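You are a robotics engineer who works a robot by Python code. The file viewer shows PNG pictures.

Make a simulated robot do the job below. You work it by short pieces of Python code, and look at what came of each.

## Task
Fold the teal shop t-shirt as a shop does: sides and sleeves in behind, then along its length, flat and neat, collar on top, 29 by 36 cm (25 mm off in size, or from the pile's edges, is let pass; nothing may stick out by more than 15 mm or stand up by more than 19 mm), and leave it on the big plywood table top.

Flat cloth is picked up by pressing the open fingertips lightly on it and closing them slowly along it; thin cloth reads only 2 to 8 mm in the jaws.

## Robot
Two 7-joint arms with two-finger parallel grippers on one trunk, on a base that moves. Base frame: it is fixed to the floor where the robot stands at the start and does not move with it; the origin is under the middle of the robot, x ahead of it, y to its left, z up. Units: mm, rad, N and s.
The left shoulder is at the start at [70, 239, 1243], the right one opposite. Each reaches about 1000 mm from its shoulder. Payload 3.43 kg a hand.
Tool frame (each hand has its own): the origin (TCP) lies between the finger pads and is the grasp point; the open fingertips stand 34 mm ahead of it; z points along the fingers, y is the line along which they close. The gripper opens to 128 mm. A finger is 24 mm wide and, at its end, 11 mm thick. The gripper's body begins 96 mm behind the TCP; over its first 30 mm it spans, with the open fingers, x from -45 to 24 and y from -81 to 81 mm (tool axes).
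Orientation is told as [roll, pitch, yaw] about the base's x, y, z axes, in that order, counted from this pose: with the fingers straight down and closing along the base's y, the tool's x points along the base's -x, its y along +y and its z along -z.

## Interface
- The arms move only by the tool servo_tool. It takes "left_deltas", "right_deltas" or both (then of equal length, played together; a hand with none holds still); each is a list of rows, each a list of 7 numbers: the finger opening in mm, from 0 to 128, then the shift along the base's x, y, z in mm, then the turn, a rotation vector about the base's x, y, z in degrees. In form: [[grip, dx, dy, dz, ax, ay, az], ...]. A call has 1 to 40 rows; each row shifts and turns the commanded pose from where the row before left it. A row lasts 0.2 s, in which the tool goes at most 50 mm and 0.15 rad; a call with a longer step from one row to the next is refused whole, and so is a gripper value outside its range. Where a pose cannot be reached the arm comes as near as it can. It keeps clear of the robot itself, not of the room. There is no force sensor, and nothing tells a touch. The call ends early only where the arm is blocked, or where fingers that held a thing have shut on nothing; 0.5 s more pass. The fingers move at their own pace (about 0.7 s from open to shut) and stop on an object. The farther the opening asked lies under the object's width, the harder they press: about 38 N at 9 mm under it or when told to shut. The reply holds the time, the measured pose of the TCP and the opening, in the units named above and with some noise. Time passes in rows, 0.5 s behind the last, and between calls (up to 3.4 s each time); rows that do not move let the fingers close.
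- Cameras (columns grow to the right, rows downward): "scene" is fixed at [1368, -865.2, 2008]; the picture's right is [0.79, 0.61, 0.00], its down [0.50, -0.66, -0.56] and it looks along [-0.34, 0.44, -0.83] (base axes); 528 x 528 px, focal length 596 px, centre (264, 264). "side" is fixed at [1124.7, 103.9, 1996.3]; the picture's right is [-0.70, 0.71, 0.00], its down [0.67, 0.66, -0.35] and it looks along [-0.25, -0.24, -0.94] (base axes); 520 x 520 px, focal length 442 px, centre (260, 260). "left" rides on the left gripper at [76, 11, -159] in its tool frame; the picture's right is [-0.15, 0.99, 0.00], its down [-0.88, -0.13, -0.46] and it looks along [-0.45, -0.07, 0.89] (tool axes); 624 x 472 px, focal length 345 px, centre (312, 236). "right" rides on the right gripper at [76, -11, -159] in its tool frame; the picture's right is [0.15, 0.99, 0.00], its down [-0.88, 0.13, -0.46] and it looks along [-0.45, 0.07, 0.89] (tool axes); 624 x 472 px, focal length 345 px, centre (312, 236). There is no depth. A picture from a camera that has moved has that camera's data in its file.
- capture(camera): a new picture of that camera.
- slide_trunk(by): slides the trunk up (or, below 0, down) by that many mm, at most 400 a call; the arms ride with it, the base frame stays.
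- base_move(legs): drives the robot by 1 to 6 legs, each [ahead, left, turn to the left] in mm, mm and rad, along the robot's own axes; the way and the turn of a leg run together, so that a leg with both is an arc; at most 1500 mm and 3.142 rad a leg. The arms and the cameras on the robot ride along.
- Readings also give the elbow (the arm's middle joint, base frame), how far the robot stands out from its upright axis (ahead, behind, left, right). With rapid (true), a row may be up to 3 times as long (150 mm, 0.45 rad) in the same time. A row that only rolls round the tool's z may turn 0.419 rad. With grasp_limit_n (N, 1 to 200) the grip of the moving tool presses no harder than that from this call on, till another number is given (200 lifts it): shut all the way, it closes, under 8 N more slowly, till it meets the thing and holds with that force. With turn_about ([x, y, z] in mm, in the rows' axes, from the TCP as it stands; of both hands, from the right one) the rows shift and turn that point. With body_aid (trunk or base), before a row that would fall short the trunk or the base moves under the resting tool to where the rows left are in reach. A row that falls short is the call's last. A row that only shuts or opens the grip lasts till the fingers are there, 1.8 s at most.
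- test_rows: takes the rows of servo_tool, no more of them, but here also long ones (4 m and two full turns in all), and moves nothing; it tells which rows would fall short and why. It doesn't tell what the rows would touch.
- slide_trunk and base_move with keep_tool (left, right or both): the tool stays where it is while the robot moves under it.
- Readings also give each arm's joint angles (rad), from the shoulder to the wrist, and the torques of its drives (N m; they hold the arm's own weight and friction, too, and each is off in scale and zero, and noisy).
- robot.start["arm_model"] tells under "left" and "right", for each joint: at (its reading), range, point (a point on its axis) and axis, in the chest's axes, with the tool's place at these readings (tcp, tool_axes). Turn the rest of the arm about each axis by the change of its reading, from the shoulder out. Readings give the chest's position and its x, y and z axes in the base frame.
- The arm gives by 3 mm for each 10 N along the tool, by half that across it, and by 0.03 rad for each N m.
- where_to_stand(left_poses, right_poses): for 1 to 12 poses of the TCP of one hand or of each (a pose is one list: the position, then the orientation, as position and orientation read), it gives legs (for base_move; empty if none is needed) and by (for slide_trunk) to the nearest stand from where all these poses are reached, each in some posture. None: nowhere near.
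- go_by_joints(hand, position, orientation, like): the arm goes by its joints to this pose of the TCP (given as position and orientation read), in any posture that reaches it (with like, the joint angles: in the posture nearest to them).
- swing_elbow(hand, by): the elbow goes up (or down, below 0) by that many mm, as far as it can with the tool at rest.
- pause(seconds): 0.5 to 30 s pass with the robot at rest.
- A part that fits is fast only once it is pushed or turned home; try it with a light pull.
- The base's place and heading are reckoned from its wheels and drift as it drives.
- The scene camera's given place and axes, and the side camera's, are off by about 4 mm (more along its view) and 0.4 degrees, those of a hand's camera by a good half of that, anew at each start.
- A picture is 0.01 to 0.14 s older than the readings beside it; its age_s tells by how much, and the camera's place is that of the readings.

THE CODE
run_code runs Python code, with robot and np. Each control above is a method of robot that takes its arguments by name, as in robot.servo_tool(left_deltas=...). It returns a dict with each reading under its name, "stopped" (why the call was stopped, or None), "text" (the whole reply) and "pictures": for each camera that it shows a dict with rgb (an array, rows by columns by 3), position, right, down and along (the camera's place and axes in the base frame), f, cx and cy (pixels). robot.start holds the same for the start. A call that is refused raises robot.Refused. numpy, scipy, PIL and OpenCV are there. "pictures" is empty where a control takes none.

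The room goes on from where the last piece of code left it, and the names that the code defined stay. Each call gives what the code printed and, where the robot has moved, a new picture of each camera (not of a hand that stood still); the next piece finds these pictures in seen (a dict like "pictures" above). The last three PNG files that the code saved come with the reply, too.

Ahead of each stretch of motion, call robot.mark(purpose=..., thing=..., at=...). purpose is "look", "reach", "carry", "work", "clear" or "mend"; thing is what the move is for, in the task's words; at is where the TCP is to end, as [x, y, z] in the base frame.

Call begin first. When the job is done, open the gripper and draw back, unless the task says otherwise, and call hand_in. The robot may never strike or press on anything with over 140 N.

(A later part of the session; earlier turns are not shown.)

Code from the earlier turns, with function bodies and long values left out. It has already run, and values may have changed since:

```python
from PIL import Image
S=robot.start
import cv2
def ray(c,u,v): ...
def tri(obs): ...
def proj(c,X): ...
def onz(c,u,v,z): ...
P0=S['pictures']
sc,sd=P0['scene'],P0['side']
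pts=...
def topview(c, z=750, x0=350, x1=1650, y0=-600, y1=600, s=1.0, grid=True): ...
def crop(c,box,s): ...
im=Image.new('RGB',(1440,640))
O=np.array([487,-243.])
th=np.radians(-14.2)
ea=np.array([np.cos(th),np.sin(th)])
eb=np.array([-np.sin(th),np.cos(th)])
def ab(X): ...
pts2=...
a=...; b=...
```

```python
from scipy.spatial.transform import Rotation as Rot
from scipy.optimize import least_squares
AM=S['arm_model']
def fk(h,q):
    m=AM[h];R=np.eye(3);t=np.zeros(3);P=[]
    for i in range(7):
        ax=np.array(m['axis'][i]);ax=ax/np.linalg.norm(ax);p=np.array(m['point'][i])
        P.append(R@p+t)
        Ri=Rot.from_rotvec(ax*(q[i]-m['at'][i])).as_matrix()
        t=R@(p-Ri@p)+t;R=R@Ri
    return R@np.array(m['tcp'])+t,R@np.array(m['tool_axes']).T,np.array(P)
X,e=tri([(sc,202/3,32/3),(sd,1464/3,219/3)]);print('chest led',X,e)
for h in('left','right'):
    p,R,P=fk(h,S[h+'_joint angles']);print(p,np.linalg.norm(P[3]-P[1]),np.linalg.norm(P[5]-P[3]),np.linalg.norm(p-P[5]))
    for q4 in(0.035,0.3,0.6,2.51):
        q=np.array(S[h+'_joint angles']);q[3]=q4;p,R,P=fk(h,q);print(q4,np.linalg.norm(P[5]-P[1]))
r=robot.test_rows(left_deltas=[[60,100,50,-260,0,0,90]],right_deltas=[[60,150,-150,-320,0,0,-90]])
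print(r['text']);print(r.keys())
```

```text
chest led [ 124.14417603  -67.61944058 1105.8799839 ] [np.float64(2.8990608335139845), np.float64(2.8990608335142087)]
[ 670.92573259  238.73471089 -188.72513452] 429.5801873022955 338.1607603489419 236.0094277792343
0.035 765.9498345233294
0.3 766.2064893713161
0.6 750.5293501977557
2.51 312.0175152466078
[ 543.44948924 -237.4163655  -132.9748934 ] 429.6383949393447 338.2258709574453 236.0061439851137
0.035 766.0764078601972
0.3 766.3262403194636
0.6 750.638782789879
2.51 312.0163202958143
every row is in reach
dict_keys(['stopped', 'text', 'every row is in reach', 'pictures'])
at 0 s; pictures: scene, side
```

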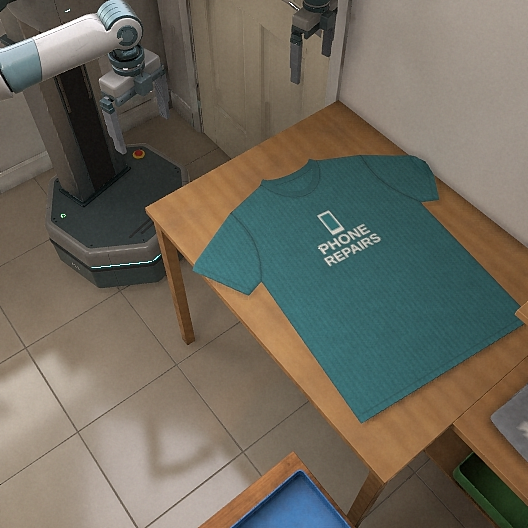

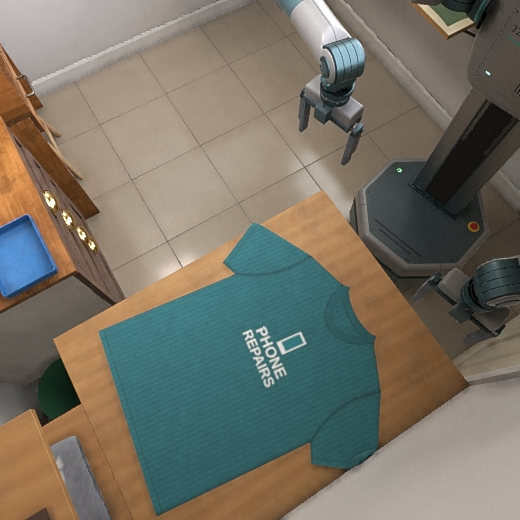

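```python
def Rz(d): return Rot.from_euler('z',d,degrees=True).as_matrix()
def Rx(d): return Rot.from_euler('x',d,degrees=True).as_matrix()
def Ry(d): return Rot.from_euler('y',d,degrees=True).as_matrix()
R0=np.diag([-1.,1,-1])
def ori2R(o): return Rot.from_euler('xyz',o).as_matrix()@R0
def R2ori(R): return Rot.from_matrix(R@R0.T).as_euler('xyz')
# table-frame tool pose from fingertip point; yaw=90 is the robot's own zero yaw when it faces the wall
def tp(a,b,z,yaw,tb=0,ta=0):
    R=Rx(tb)@Ry(-ta)@Rz(yaw)@R0      # tb: fingers lean to +b ; ta: fingers lean to +a
    return np.array([a,b,z],float)-34*R[:,2],R
def virt(pose,stand,dz=0):
    p,R=pose;Q=Rz(-stand[2]);return Q@(p-np.array([stand[0],stand[1],dz])),Q@R
def rows_of(p,R,poses,g=60):
    out=[]
    for p2,R2 in poses:
        out.append([g,*map(float,p2-p),*map(float,Rot.from_matrix(R2@R.T).as_rotvec(degrees=True))]);p,R=p2,R2
    return out
def vtest(L,Rr,stand,dz=0):
    a=rows_of(np.array(S['left_position']),ori2R(S['left_orientation']),[virt(x,stand,dz) for x in L])
    b=rows_of(np.array(S['right_position']),ori2R(S['right_orientation']),[virt(x,stand,dz) for x in Rr])
    try: return robot.test_rows(left_deltas=a,right_deltas=b)['text']
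    except robot.Refused as e: return 'REF '+str(e)
L1=[tp(208,500,850,172),tp(208,528,748,172),tp(150,560,1000,180,20),tp(115,650,1310,180,50),tp(115,400,1050,180,45),tp(115,200,860,180,45),tp(115,130,800,180,45),tp(115,80,760,180,45)]
R1=[tp(828,420,850,-8),tp(828,444,748,-8),tp(775,530,1000,0,20),tp(740,650,1310,0,50),tp(740,400,1050,0,45),tp(740,200,860,0,45),tp(740,130,800,0,45),tp(740,80,760,0,45)]
for st,dz in(((380,-220,87),0),((380,-220,87),-60),((380,-260,87),-100),((380,-260,87),-150),((400,-200,90),0),((400,-200,90),80)):
    print(st,dz,vtest(L1,R1,st,dz),'\n')
```

```text
(380, -220, 87) 0 left hand would fall short: row 6, 7, 8 (row 6: joint 4 at its end (1 is at the shoulder); short by 224.0 mm and 0.0 rad; the last pose is in reach with the trunk moved by 50.0 mm; with body_aid the robot looks for a place from which the rows are in reach)
right hand would fall short: row 6, 7, 8 (row 6: joint 4 at its end (1 is at the shoulder); short by 139.0 mm and 0.0 rad; another posture of the arm reaches the last pose; with body_aid the robot looks for a place from which the rows are in reach) 

(380, -220, 87) -60 left hand would fall short: row 6, 7, 8 (row 6: joint 4 at its end (1 is at the shoulder); short by 225.0 mm and 0.0 rad; the last pose is in reach with the trunk moved by 100.0 mm; with body_aid the robot looks for a place from which the rows are in reach)
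right hand would fall short: row 6, 7, 8 (row 6: joint 4 at its end (1 is at the shoulder); short by 162.0 mm and 0.0 rad; the last pose is in reach with the trunk moved by 100.0 mm; with body_aid the robot looks for a place from which the rows are in reach) 

(380, -260, 87) -100 left hand would fall short: row 6, 7, 8 (row 6: joint 4 at its end (1 is at the shoulder); short by 170.0 mm and 0.0 rad; the last pose is in reach with the trunk moved by 150.0 mm; with body_aid the robot looks for a place from which the rows are in reach)
right hand would fall short: row 6, 7, 8 (row 6: joint 4 at its end (1 is at the shoulder); short by 105.0 mm and 0.0 rad; the last pose is in reach with the trunk moved by 100.0 mm; with body_aid the robot looks for a place from which the rows are in reach) 

(380, -260, 87) -150 left hand would fall short: row 6, 7, 8 (row 6: joint 4 at its end (1 is at the shoulder); short by 161.0 mm and 0.0 rad; the last pose is in reach with the trunk moved by 200.0 mm; with body_aid the robot looks for a place from which the rows are in reach)
right hand would fall short: row 6, 7, 8 (row 6: joint 4 at its end (1 is at the shoulder); short by 105.0 mm and 0.0 rad; the last pose is in reach with the trunk moved by 150.0 mm; with body_aid the robot looks for a place from which the rows are in reach) 

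(400, -200, 90) 0 left hand would fall short: row 6, 7, 8 (row 6: joint 4 at its end (1 is at the shoulder); short by 231.0 mm and 0.0 rad; the last pose is in reach with the trunk moved by 50.0 mm; with body_aid the robot looks for a place from which the rows are in reach)
right hand would fall short: row 6, 7, 8 (row 6: joint 4 at its end (1 is at the shoulder); short by 212.0 mm and 0.0 rad; the last pose is in reach with the trunk moved by 50.0 mm; with body_aid the robot looks for a place from which the rows are in reach) 

(400, -200, 90) 80 left hand would fall short: row 6, 7, 8 (row 6: joint 4, 5 at its end (1 is at the shoulder); short by 184.0 mm and 0.0 rad; another posture of the arm reaches the last pose; with body_aid the robot looks for a place from which the rows are in reach)
right hand would fall short: row 6 (row 6: joint 4, 5 at its end (1 is at the shoulder); short by 127.0 mm and 0.0 rad; another posture of the arm reaches the last pose; with body_aid the robot looks for a place from which the rows are in reach)
at 0 s; pictures: scene, side
```

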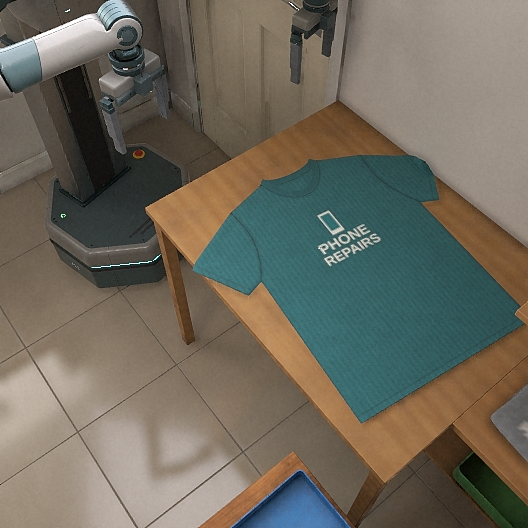

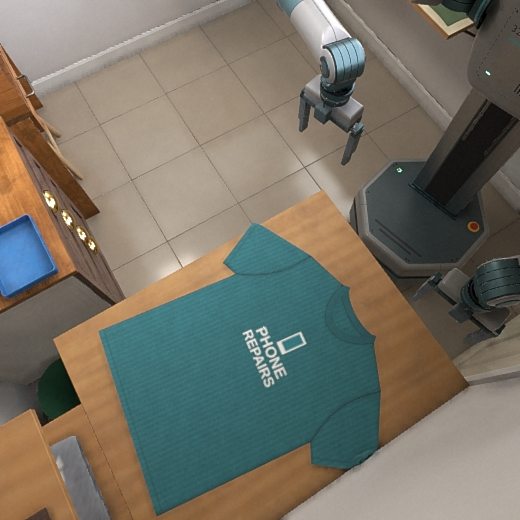

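```python
def short(t):
    import re
    return re.sub(r'; with body_aid[^)]*\)',')',t).replace('(1 is at the shoulder)','')
for tilt in(30,45):
  L1=[tp(150,560,1200,180,20),tp(115,650,1310,180,30),tp(115,400,1030,180,25),tp(115,200,840,180,tilt-5),tp(115,130,790,180,tilt),tp(115,80,760,180,tilt)]
  R1=[tp(775,530,1200,0,20),tp(740,650,1310,0,30),tp(740,400,1030,0,25),tp(740,200,840,0,tilt-5),tp(740,130,790,0,tilt),tp(740,80,760,0,tilt)]
  for st,dz in(((400,-220,88),200),((400,-220,88),130),((400,-260,88),200)):
    print(tilt,st,dz,short(vtest(L1,R1,st,dz)),'\n')
```

```text
30 (400, -220, 88) 200 left hand would fall short: row 4, 5, 6 (row 4: joint 5 at its end ; short by 53.0 mm and 0.0 rad; another posture of the arm reaches the last pose)
right hand would fall short: row 5, 6 (row 5: joint 5 at its end ; short by 85.0 mm and 0.087 rad; another posture of the arm reaches the last pose) 

30 (400, -220, 88) 130 left hand would fall short: row 4, 5, 6 (row 4: joint 5 at its end ; short by 9.0 mm and 0.0 rad; another posture of the arm reaches the last pose)
right hand would fall short: row 5, 6 (row 5: joint 5 at its end ; short by 42.0 mm and 0.052 rad; another posture of the arm reaches the last pose) 

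30 (400, -260, 88) 200 left hand would fall short: row 4, 5, 6 (row 4: joint 5 at its end ; short by 12.0 mm and 0.0 rad; another posture of the arm reaches the last pose)
right hand would fall short: row 5, 6 (row 5: joint 5 at its end ; short by 72.0 mm and 0.087 rad; another posture of the arm reaches the last pose) 

45 (400, -220, 88) 200 left hand would fall short: row 4, 5, 6 (row 4: joint 5 at its end ; short by 150.0 mm and 0.122 rad; another posture of the arm reaches the last pose)
right hand would fall short: row 4, 5, 6 (row 4: joint 5 at its end ; short by 105.0 mm and 0.105 rad; another posture of the arm reaches the last pose) 

45 (400, -220, 88) 130 left hand would fall short: row 4, 5, 6 (row 4: joint 5 at its end ; short by 116.0 mm and 0.105 rad; another posture of the arm reaches the last pose)
right hand would fall short: row 4, 5 (row 4: joint 5 at its end ; short by 65.0 mm and 0.052 rad; another posture of the arm reaches the last pose) 

45 (400, -260, 88) 200 left hand would fall short: row 4, 5, 6 (row 4: joint 5 at its end ; short by 128.0 mm and 0.122 rad; another posture of the arm reaches the last pose)
right hand would fall short: row 4, 5, 6 (row 4: joint 5 at its end ; short by 91.0 mm and 0.07 rad; another posture of the arm reaches the last pose)
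at 0 s; pictures: scene, side
```

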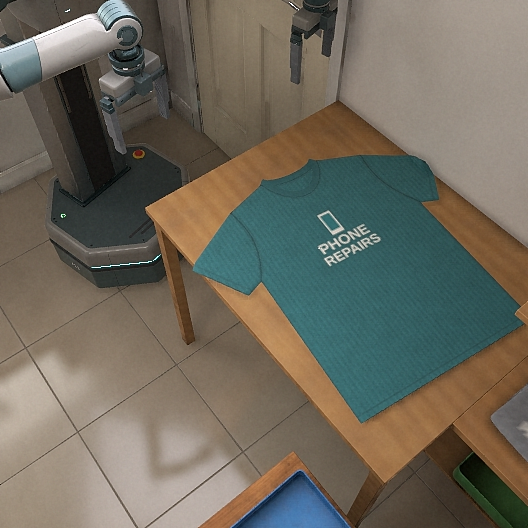

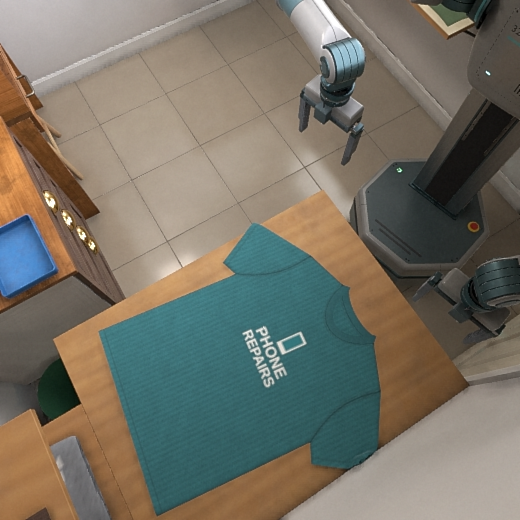

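```python
obs={k:{'scene':a,'side':b} for k,(a,b) in pts.items()}
def add(k,**kw): obs.setdefault(k,{}).update(kw)
add('colR',left=(446,479));add('colL',left=(806,559),right=(1609,817));add('shR',left=(128,541),right=(1128,666));add('shL',left=(1059,739))
add('pitR',left=(100,930),right=(856,936));add('tabNL',left=(1428,285));add('tabNR',right=(950,224));add('slvR_hi',right=(742,688));add('slvR_lo',right=(774,930))
add('phTL',scene=(951,647),side=(903,994),right=(1268,974));add('phTR',scene=(989,630),side=(921,1030),left=(628,873))
add('phBR',scene=(1033,688),side=(849,1067),left=(616,986));add('phBL',scene=(997,707),side=(830,1029),left=(545,976))
fl={'right':[(502,88),(861,247),(78,307),(433,443),(750,565),(1368,18)],'scene':[(78,1043),(234,1297),(357,869),(529,1094),(732,1357)],'side':[(912,501),(716,607),(503,724),(792,341),(602,437),(397,541),(685,193),(499,281),(300,374),(862,110),(1098,401)]}
F=[]
for c,l in fl.items():
    for u,v in l:
        X=onz(P0[c],u/3,v/3,0)
        for i,Y in enumerate(F):
            if np.linalg.norm(X-Y)<60: break
        else: F.append(X);i=len(F)-1
        add('fl%d'%i,**{c:(u,v)})
obs={k:v for k,v in obs.items() if len(v)>1}
def corr(c,x):
    B=np.array([c['right'],c['down'],c['along']]).T
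    U,_,Vt=np.linalg.svd(B);B=U@Vt
    B2=B@Rot.from_rotvec(x[3:]).as_matrix();d=dict(c)
    d['position']=np.array(c['position'])+B@x[:3];d['right'],d['down'],d['along']=B2.T;return d
names=['scene','side','left','right'];keys=list(obs)
tips={'left':[((12,-64,34),(606,618)),((-12,-64,34),(637,718)),((12,64,34),(1265,523)),((-12,64,34),(1267,634))],
      'right':[((12,-64,34),(615,512)),((-12,-64,34),(616,623)),((12,64,34),(1269,602)),((-12,64,34),(1240,704))]}
for h in tips:
    p=np.array(S[h+'_position']);R=ori2R(S[h+'_orientation'])
    print(h,[(proj(P0[h],p+R@np.array(t))*3-np.array(uv)).round(0) for t,uv in tips[h]])
X0=[tri([(P0[c],u/3,v/3) for c,(u,v) in obs[k].items()])[0][:2] for k in keys]
def res(x):
    C={n:corr(P0[n],x[6*i:6*i+6]) for i,n in enumerate(names)};zt,dc=x[24:26];r=[]
    for i,n in enumerate(names):
        sp,sa=((3,3,6),.005) if i<2 else ((1.5,1.5,3),.003)
        r+=list(x[6*i:6*i+3]/np.array(sp))+list(x[6*i+3:6*i+6]/sa)
    r.append((dc-3)/1.5)
    for j,k in enumerate(keys):
        z=0 if k.startswith('fl') else zt if k.startswith('tab') or k=='joint' else zt+dc
        for c,uv in obs[k].items(): r+=list((proj(C[c],[*x[26+2*j:28+2*j],z])-np.array(uv)/3)/.5)
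    return np.array(r)
sol=least_squares(res,np.r_[np.zeros(24),748,3,np.ravel(X0)],loss='soft_l1',x_scale='jac')
cov=np.linalg.inv(sol.jac.T@sol.jac)
print('zt',sol.x[24:26],np.sqrt(np.diag(cov)[24:26]),'rms',np.sqrt(np.mean(sol.fun**2)))
CC={n:sol.x[6*i:6*i+6] for i,n in enumerate(names)}
for n in names: print(n,CC[n][:3].round(1),np.degrees(CC[n][3:]).round(2))
W={k:sol.x[26+2*j:28+2*j] for j,k in enumerate(keys)}
for k in keys: print(k,W[k].round(1),ab(W[k]).round(1))
```

```text
left [array([  2., -23.]), array([  4., -16.]), array([ -7., -20.]), array([ -9., -15.])]
right [array([-4., -5.]), array([-5., -1.]), array([-10.,  -4.]), array([-14.,   0.])]
zt [769.10600674   3.53590362] [1.95657942 1.04616112] rms 0.7039904045496205
scene [ 1.1 -1.1  3.1] [ 0.38  0.01 -0.17]
side [-0.3 -1.9 -2.8] [-0.02 -0.15  0.16]
left [ 0.3 -0.8  0.4] [ 0.43 -0.09  0.05]
right [-0.7  0.7  0.4] [ 0.03 -0.03  0.06]
tabNR [ 493.8 -241.4] [6.1 3.3]
tabNL [666.1 434.3] [  7.5 700.5]
tabFR [1371.3 -465.7] [911.9   1.1]
hemR [1269.8 -391.7] [795.4  47.9]
pitR [ 884.5 -238.3] [384.2 102.1]
slvR_lo [ 885.5 -288.1] [397.4  54. ]
slvR_hi [ 728.7 -316.4] [252.3 -11.8]
shR [ 687.3 -117.7] [163.5 170.6]
colR [681.9  28.3] [122.4 310.9]
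colL [739.1 171.4] [142.7 463.5]
shL [844.6 272.7] [220.2 587.7]
pitL [1070.5  224.4] [451.  596.3]
slvL_lo [1104.7  260.4] [475.4 639.5]
joint [1424.9 -272.8] [916.5 201.2]
phTL [875.4  13.7] [313.5 344.1]
phTR [888.9  48.1] [318.2 380.8]
phBR [958.8  21.2] [392.6 371.9]
phBL [946.  -14.6] [389. 334.]
fl0 [ 457.7 -713.6] [  87.  -463.4]
fl1 [ 555.4 -323.4] [ 86.  -61.1]
fl2 [  747.3 -1201.8] [ 487.6 -865.6]
fl3 [ 846.6 -811.9] [ 488.2 -463.3]
fl4 [ 948.6 -422.2] [491.4 -60.5]
fl6 [  67.2 -614. ] [-315.9 -462.7]
at 0 s; pictures: none, as the robot has not moved
```

```python
def res2(x):
    r=list(res(x));C={n:corr(P0[n],x[6*i:6*i+6]) for i,n in enumerate(names)}
    for h in tips:
        p=np.array(S[h+'_position']);R=ori2R(S[h+'_orientation'])
        for t,uv in tips[h]: r+=list((proj(C[h],p+R@np.array(t))-np.array(uv)/3)/1.5)
    return np.array(r)
sol=least_squares(res2,sol.x,loss='soft_l1',x_scale='jac')
print('zt',sol.x[24:26])
CC={n:sol.x[6*i:6*i+6] for i,n in enumerate(names)}
for n in names: print(n,CC[n][:3].round(1),np.degrees(CC[n][3:]).round(2))
W={k:sol.x[26+2*j:28+2*j] for j,k in enumerate(keys)}
ZT=769.
O=W['tabNR'].copy();d=W['tabFR']-O;d2=W['tabNL']-O;th=(np.arctan2(d[1],d[0])+np.arctan2(d2[1],d2[0])-np.pi/2)/2
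ea=np.array([np.cos(th),np.sin(th)]);eb=np.array([-np.sin(th),np.cos(th)]);print(O,np.degrees(th))
for k in keys[:18]: print(k,ab(W[k]).round(1))
sc2,sd2=corr(sc,CC['scene']),corr(sd,CC['side'])
for k,(a,b) in pts2.items():
    X,e=tri([(sc2,a[0]/3,a[1]/3),(sd2,b[0]/3,b[1]/3)]);print(k,X.round(0),ab(X).round(0),np.round(e,1))
# table frame <-> base frame (TF = drift-corrected for the robot, TF0 for the fixed cameras)
TF0=(np.r_[O,0.],Rz(np.degrees(th)));TF=[TF0[0].copy(),TF0[1].copy()]
def camT(n,c):
    c=corr(c,CC[n]);o,Q=TF0 if n in('scene','side') else TF
    d=dict(c);d['position']=Q.T@(c['position']-o)
    for k in('right','down','along'): d[k]=Q.T@c[k]
    return d
def top(c,z=None,a0=-60,a1=960,b0=-60,b1=760,s=1.5,grid=True):
    # picture: right = +a, up = +b
    z=ZT+3 if z is None else z
    Wd=int((a1-a0)*s);H=int((b1-b0)*s)
    A=a0+(np.arange(Wd)+.5)/s;B=b1-(np.arange(H)+.5)/s
    X=np.stack(np.broadcast_arrays(A[None,:],B[:,None],z),-1)
    uv=proj(c,X).astype('float32');uv[((X-c['position'])@c['along'])<=0]=-9
    im=cv2.remap(np.ascontiguousarray(c['rgb'].astype('uint8')),uv[...,0]-.5,uv[...,1]-.5,cv2.INTER_CUBIC)
    if grid:
        ov=im.copy();st=100 if s<2.5 else 20 if s>3.9 else 50
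        for x in range(int(np.ceil(a0/st))*st,int(a1),st):
            r=int((x-a0)*s);cv2.line(ov,(r,0),(r,H),(255,255,0),1)
            for I in(im,ov): cv2.putText(I,str(x),(r+2,12),0,.45,(255,255,0),1)
        for y in range(int(np.ceil(b0/st))*st,int(b1),st):
            r=int((b1-y)*s);cv2.line(ov,(0,r),(Wd,r),(255,255,0),1)
            for I in(im,ov): cv2.putText(I,str(y),(2,r-2),0,.45,(255,255,0),1)
        im=cv2.addWeighted(im,.7,ov,.3,0)
    return im
Image.fromarray(top(camT('side',sd))).save('t1.png')
```

```text
zt [767.51044919   3.41702284]
scene [ 0.9 -0.3  4.8] [ 0.37 -0.02 -0.15]
side [-0.3 -1.5 -0.6] [ 0.01 -0.16  0.16]
left [ 0.1 -2.3  2.5] [ 0.4  -0.17  0.03]
right [-1.3 -0.4  1.6] [ 0.04 -0.04  0.04]
[ 493.32750336 -242.1697187 ] -14.323501633347117
tabNR [0. 0.]
tabNL [ -0.  696.9]
tabFR [905.5  -0. ]
hemR [788.8  46.5]
pitR [377.8  99.7]
slvR_lo [391.   51.7]
slvR_hi [246.3 -14.5]
shR [156.9 167.8]
colR [115.5 308. ]
colL [135.5 460.6]
shL [212.6 584.7]
pitL [443.4 593.9]
slvL_lo [467.7 637.2]
joint [909.6 200. ]
phTL [306.5 341.5]
phTR [311.1 378.3]
phBR [385.5 369.5]
phBL [382.  331.6]
cab [1199. -546.  835.] [ 759. -120.  835.] [0. 0.]
shelf [1402. -218. 1137.] [ 874.  249. 1137.] [0.7 0.7]
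estop [-78. 196. 272.] [-662.  283.  272.] [1.1 1.1]
led [ -81. -204.  263.] [-566. -105.  263.] [0. 0.]
colFR [ -57. -124.  260.] [-562.  -22.  260.] [0.9 0.9]
colFL [-55. 124. 265.] [-622.  219.  265.] [1.8 1.8]
tray [1234. -572.  851.] [ 799. -136.  851.] [2.3 2.3]
grey [1482. -219.  773.] [952. 267. 773.] [0.7 0.7]
RtipR [ 559. -309. 1063.] [  80.  -48. 1063.] [0.2 0.2]
RtipL [ 556. -170. 1062.] [  43.   85. 1062.] [2.2 2.2]
at 0 s; pictures: t1.png
```

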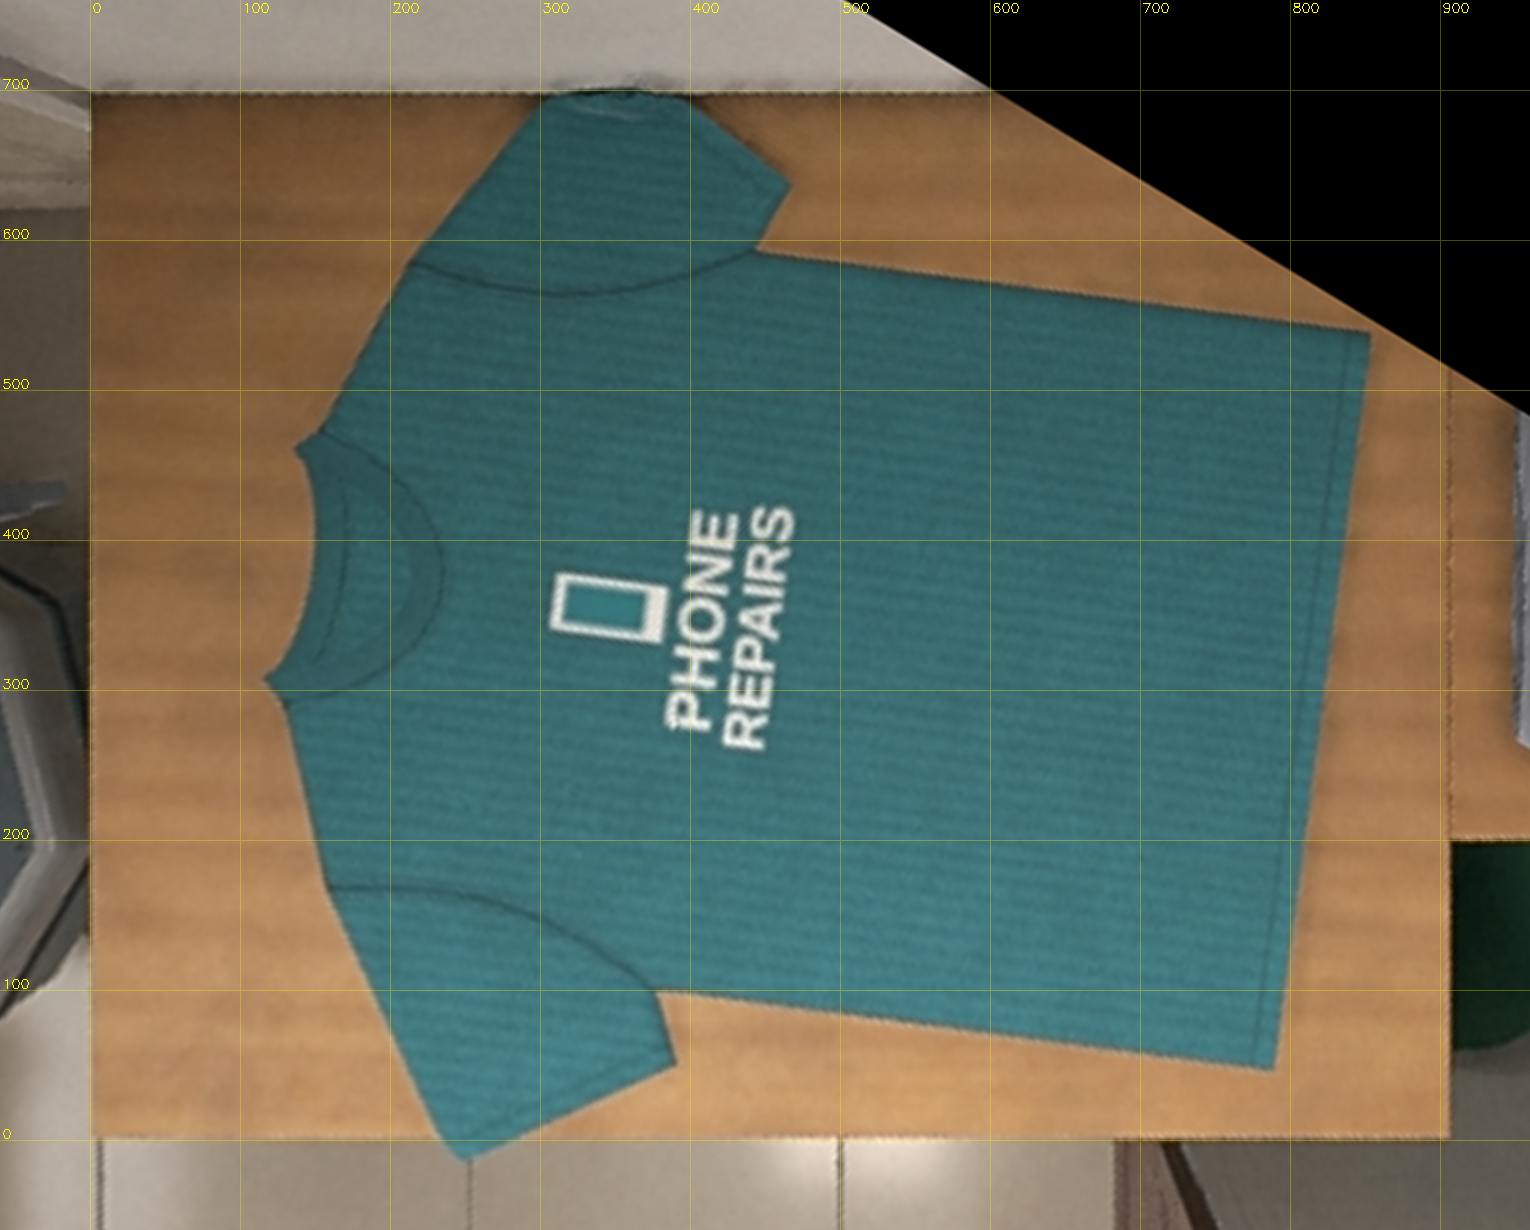

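```python
ZT=768.
last=S
def standT(r):
    x,y,h=r['robot x, y, heading'];p=TF[1].T@(np.array([x,y,0])-TF[0])
    return np.array([p[0],p[1],np.degrees(h)-np.degrees(np.arctan2(TF[1][1,0],TF[1][0,0]))])
def leg(s0,s1):
    t=np.radians(s1[2]-s0[2]);d=Rz(-s0[2]-np.degrees(t)/2)[:2,:2]@(np.array(s1[:2])-np.array(s0[:2]))
    if abs(t)>1e-6: d=d*(t/2)/np.sin(t/2)
    return [float(d[0]),float(d[1]),float(t)]
def toB(p): return [float(v) for v in TF[0]+TF[1]@np.array(p,float)]
def poseT(r,h): return TF[1].T@(np.array(r[h+'_position'])-TF[0]),TF[1].T@ori2R(r[h+'_orientation'])
def show(r):
    print('t',r['time_s'],'stopped',r['stopped'],'stand',standT(r).round(1),'chest z',r['chest position'][2])
    for h in('left','right'):
        p,R=poseT(r,h)
        print(h,'tip',(p+34*R[:,2]).round(1),'z',R[:,2].round(3),'gap',r[h+'_finger_gap'],'elbow',(TF[1].T@(np.array(r[h+'_elbow'])-TF[0])).round(0),'q',r[h+'_joint angles'],'tau',r[h+'_joint torques'])
s0=standT(S);W1=(-250,-420,50);W2=(295,-400,83);W3=(330,-225,83)
legs=[leg(s0,W1),leg(W1,W2)];print(s0,legs)
robot.mark(purpose='reach',thing='teal t-shirt',at=toB([206,523,802]))
last=robot.base_move(legs=legs);show(last);print(last['text'][:300])
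```

```text
[-539.32851973  111.30163545   14.38079741] [[-38.81101442972807, -613.5998141142217, 0.621672362080472], [238.94852607639174, -498.6870942737399, 0.5759586531581288]]
t 6.4 stopped None stand [ 304.2 -393.4   83.7] chest z 1242.4
left tip [ 139.2  311.4 1013.1] z [ 0.  0. -1.] gap 128.0 elbow [ -63.   73. 1423.] q [2.11, 0.468, -2.412, 1.508, -0.993, 1.096, -2.452] tau [26.68, -5.18, 6.9, -7.01, -0.05, 0.08, -0.34]
right tip [ 598.1  131.2 1070.4] z [-0.    -0.002 -1.   ] gap 128.0 elbow [ 869.  -71. 1300.] q [1.747, 0.819, -1.529, 1.955, -1.396, 1.681, -1.991] tau [21.66, -1.19, 9.3, -0.77, -0.56, 0.11, 0.01]
time_s: 6.4
left_position: [705.2, 25.1, 1047.1]
left_orientation: [0.0, 0.0, 1.208]
left_finger_gap: 128.0
left_joint angles: [2.11, 0.468, -2.412, 1.508, -0.993, 1.096, -2.452]
left_joint torques: [26.68, -5.18, 6.9, -7.01, -0.05, 0.08, -0.34]
left_elbow: [450.0, -156.0, 1423.0]
right_position: [1
at 6 s; pictures: scene, right, left, side
```

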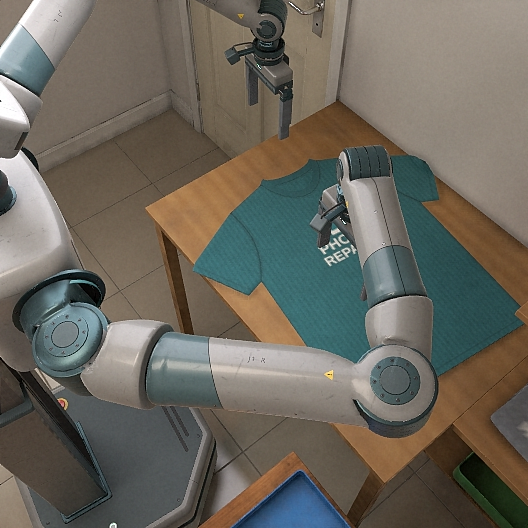

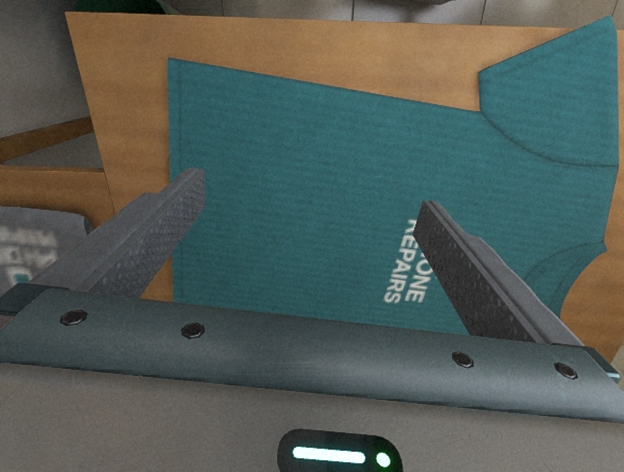

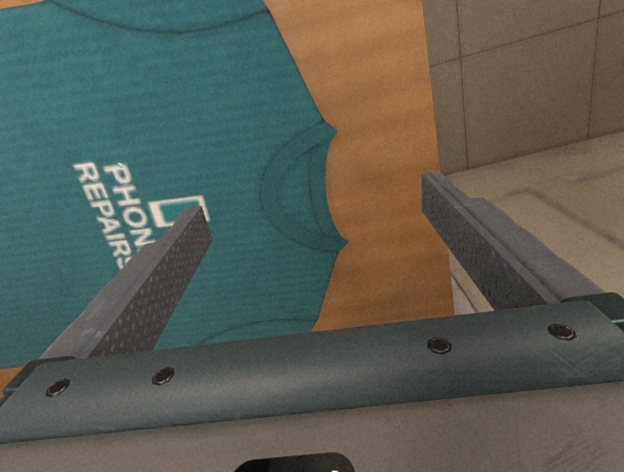

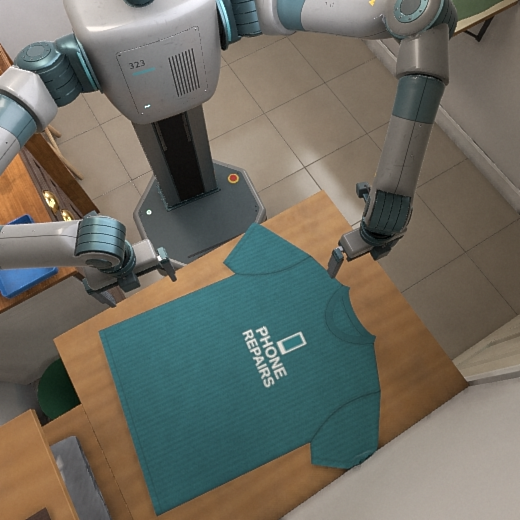

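```python
PB={k:dict(v) for k,v in seen.items()}
for h in('left','right'):
    c=camT(h,seen[h]);print(h,c['position'].round(0))
    Image.fromarray(top(c)).save('t_%s.png'%h)
```

```text
left [ 120.  237. 1204.]
right [ 602.   55. 1263.]
at 6 s; pictures: t_left.png, t_right.png
```

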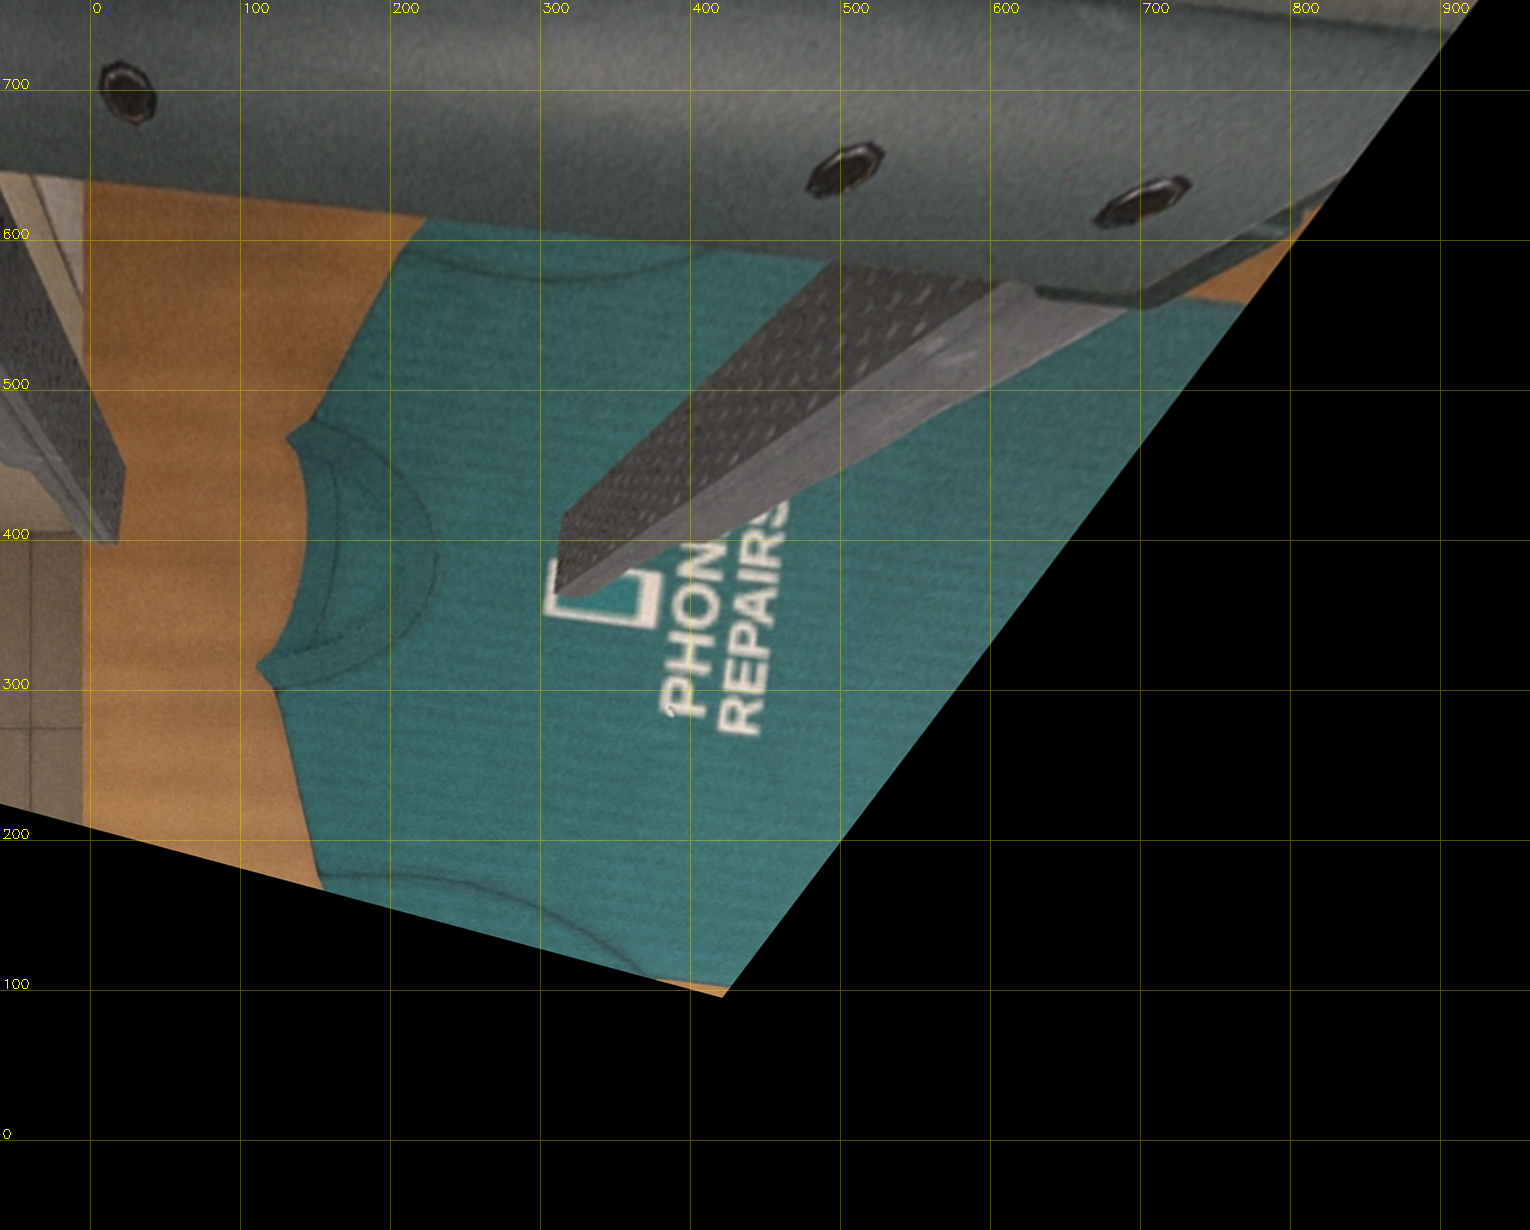

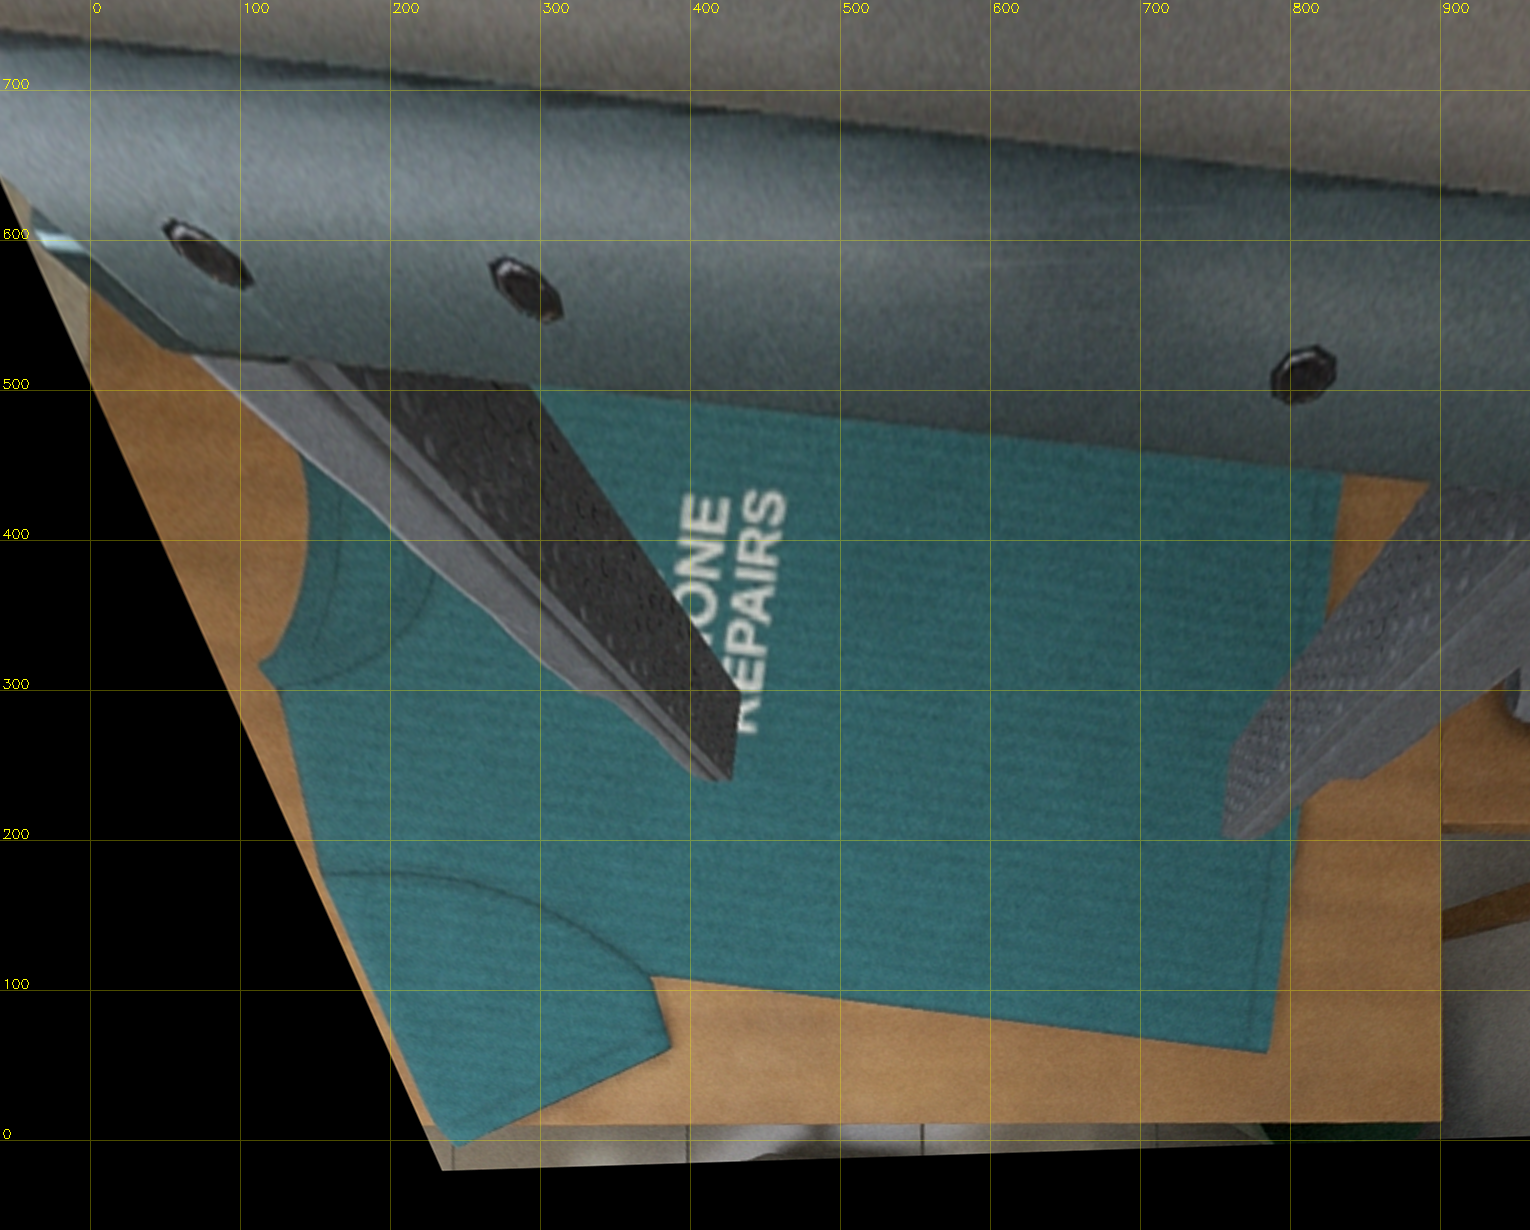

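```python
def redo(pairs):
    # pairs: (true table coords, coords seen with present TF)
    A=np.array([p[0] for p in pairs],float);B=np.array([p[1] for p in pairs],float)
    a0,b0=A.mean(0),B.mean(0);H=(A-a0).T@(B-b0);t=np.degrees(np.arctan2(H[0,1]-H[1,0],H[0,0]+H[1,1])) if len(A)>1 else 0
    Q=Rz(t);off=np.r_[b0-Q[:2,:2]@a0,0]
    TF[0]=TF[0]+TF[1]@off;TF[1]=TF[1]@Q;print('shift',off.round(1),'turn',round(t,2),'res',np.abs(B-(A@Q[:2,:2].T+off[:2])).max().round(1))
redo([((115.5,308),(111,317)),((135.5,460.6),(130.5,468.5)),((156.9,167.8),(152.5,177)),((377.8,99.7),(373.5,109.5)),((788.8,46.5),(784.7,58)),((905.5,0),(901,12.5)),((391,51.7),(387,61.5))])
s=standT(last);print(s)
robot.mark(purpose='reach',thing='teal t-shirt',at=toB([206,523,802]))
last=robot.base_move(legs=[leg(s,(335,-228,s[2]))]);show(last)
```

```text
shift [-3.7  8.3  0. ] turn 0.23 res 0.9
[ 306.27611885 -402.95530648   83.47754743]
t 8.9 stopped None stand [ 330.2 -225.4   83.7] chest z 1242.4
left tip [ 174.6  475.4 1013.5] z [ 0.  0. -1.] gap 128.0 elbow [ -30.  238. 1423.] q [2.11, 0.466, -2.41, 1.506, -0.993, 1.096, -2.452] tau [26.3, -4.69, 6.46, -7.06, -0.1, 0.02, -0.34]
right tip [ 632.7  293.3 1070.2] z [-0.    -0.002 -1.   ] gap 128.0 elbow [ 902.   89. 1300.] q [1.747, 0.819, -1.529, 1.955, -1.396, 1.681, -1.991] tau [21.29, -1.33, 9.65, -0.96, -0.47, 0.08, -0.05]
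at 9 s; pictures: scene, right, left, side
```

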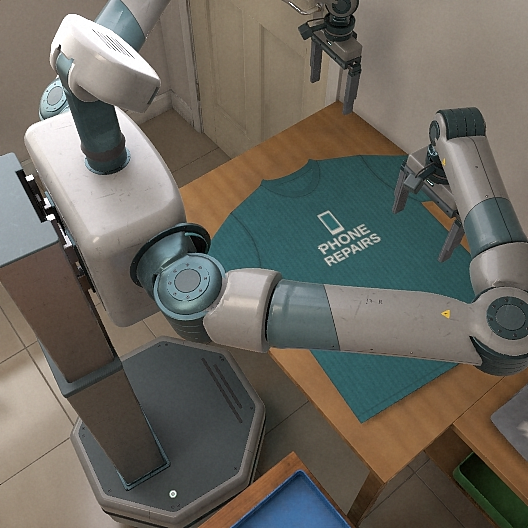

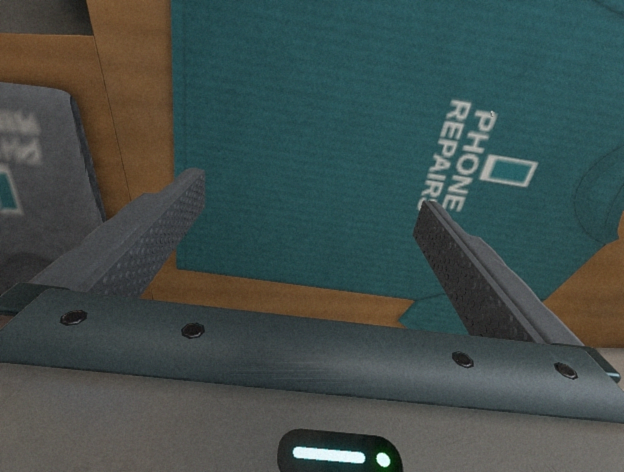

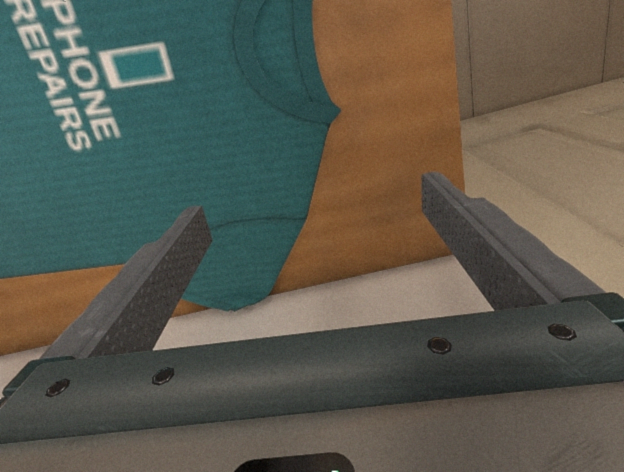

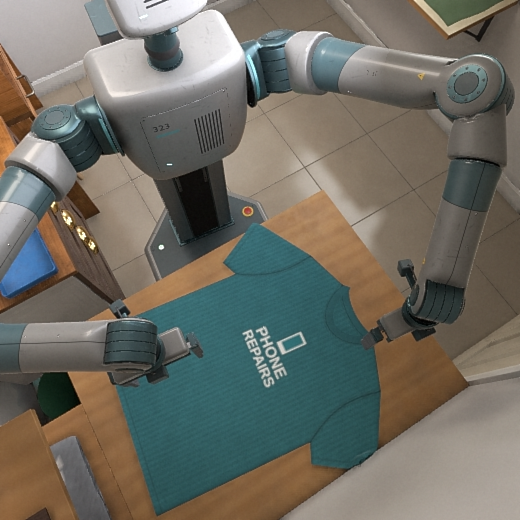

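```python
from scipy.interpolate import PchipInterpolator
from scipy.spatial.transform import Slerp
def cur(h,r=None):
    p,R=poseT(r or last,h);return p,R
def path(h,wps,n,start=None,ease=True,tk=None):
    # wps: list of (pose, grip); smooth path of the fingertip through them; returns n poses+grips
    p0,Rr=start or cur(h);g0=G[h]
    P=[p0+34*Rr[:,2]]+[w[0][0]+34*w[0][1][:,2] for w in wps];Rs=[Rr]+[w[0][1] for w in wps];gs=[g0]+[w[1] for w in wps]
    if tk is None:
        d=[max(np.linalg.norm(P[i+1]-P[i]),200*Rot.from_matrix(Rs[i+1]@Rs[i].T).magnitude(),1) for i in range(len(wps))]
        tk=np.r_[0,np.cumsum(d)]
    tk=np.array(tk,float)/tk[-1]
    t=np.arange(1,n+1)/n
    if ease:
        w=np.minimum(1,np.minimum(np.arange(1,n+1),np.arange(n,0,-1))/max(1,min(4,n/3)));t=np.cumsum(w)/w.sum()
    t=np.clip(t,0,1)
    Pt=PchipInterpolator(tk,np.array(P))(t);Rt=Slerp(tk,Rot.from_matrix(Rs))(t).as_matrix();gt=np.interp(t,tk,gs)
    return [((Pt[i]-34*Rt[i][:,2],Rt[i]),gt[i]) for i in range(n)]
def mkrows(h,seq,start=None):
    p,R=start or cur(h);out=[]
    for (p2,R2),g in seq:
        out.append([float(round(g,1)),*map(float,TF[1]@(p2-p)),*map(float,TF[1]@Rot.from_matrix(R2@R.T).as_rotvec(degrees=True))]);p,R=p2,R2
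    return out
G={'left':128,'right':128};CMD={}
def go(L=None,Rr=None,n=10,test=False,usecmd=False,tk=None,ease=True,seqs=None,**kw):
    global last
    a={};sq={}
    for h,w in(('left',L),('right',Rr)):
        if seqs and h in seqs or w:
            st=CMD[h] if usecmd else cur(h)
            sq[h]=seqs[h] if seqs else path(h,w,n,st,ease,tk);a[h+'_deltas']=mkrows(h,sq[h],st)
    mx=[(round(max(np.linalg.norm(r[1:4]) for r in v),1),round(max(np.linalg.norm(r[4:]) for r in v),1)) for v in a.values()]
    if test:
        print('test',mx,short(robot.test_rows(**a)['text']));return
    last=robot.servo_tool(**a,**kw)
    for h in sq: CMD[h]=sq[h][-1][0];G[h]=sq[h][-1][1]
    print(mx);show(last);return last
def tipB(pose): return toB(pose[0])
AX=-7.5
redo([((135.5,460.6),onz(camT('left',seen['left']),340.5,110,771)[:2]),((854,538),onz(camT('right',seen['right']),176.5,268.5,771)[:2])]) if 0 else None
print(onz(camT('left',seen['left']),340.5,110,771),onz(camT('right',seen['right']),176.5,268.5,771),onz(camT('right',seen['right']),400,320,771))
Lw=[(tp(206,523,850,180+AX),60)];Rw=[(tp(725,440,860,AX),60)]
go(Lw,Rw,n=14,test=True)
robot.mark(purpose='reach',thing='teal t-shirt',at=toB([206,523,802]))
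go(Lw,Rw,n=14)
```

```text
[136.63145279 457.58462127 771.        ] [854.95730759 534.62833432 771.        ] [464.27388114 634.40454168 771.        ]
test [(np.float64(15.7), np.float64(8.1)), (np.float64(24.8), np.float64(8.2))] every row is in reach
[(np.float64(15.7), np.float64(8.1)), (np.float64(24.8), np.float64(8.2))]
t 12.9 stopped None stand [ 330.2 -225.5   83.7] chest z 1242.9
left tip [205.6 522.9 850.5] z [ 0.002 -0.003 -1.   ] gap 61.2 elbow [   4.  289. 1266.] q [1.67, 0.41, -2.152, 1.211, -1.269, 1.107, -0.883] tau [30.12, -2.48, 6.89, -4.83, -0.13, 0.1, -0.23]
right tip [723.6 440.3 860.9] z [ 0.002 -0.003 -1.   ] gap 61.7 elbow [ 861.  134. 1197.] q [1.447, 0.679, -1.658, 1.309, -1.623, 1.386, -0.922] tau [23.39, 3.56, 8.31, 0.35, -0.4, 0.14, 0.04]
at 13 s; pictures: scene, right, left, side
```

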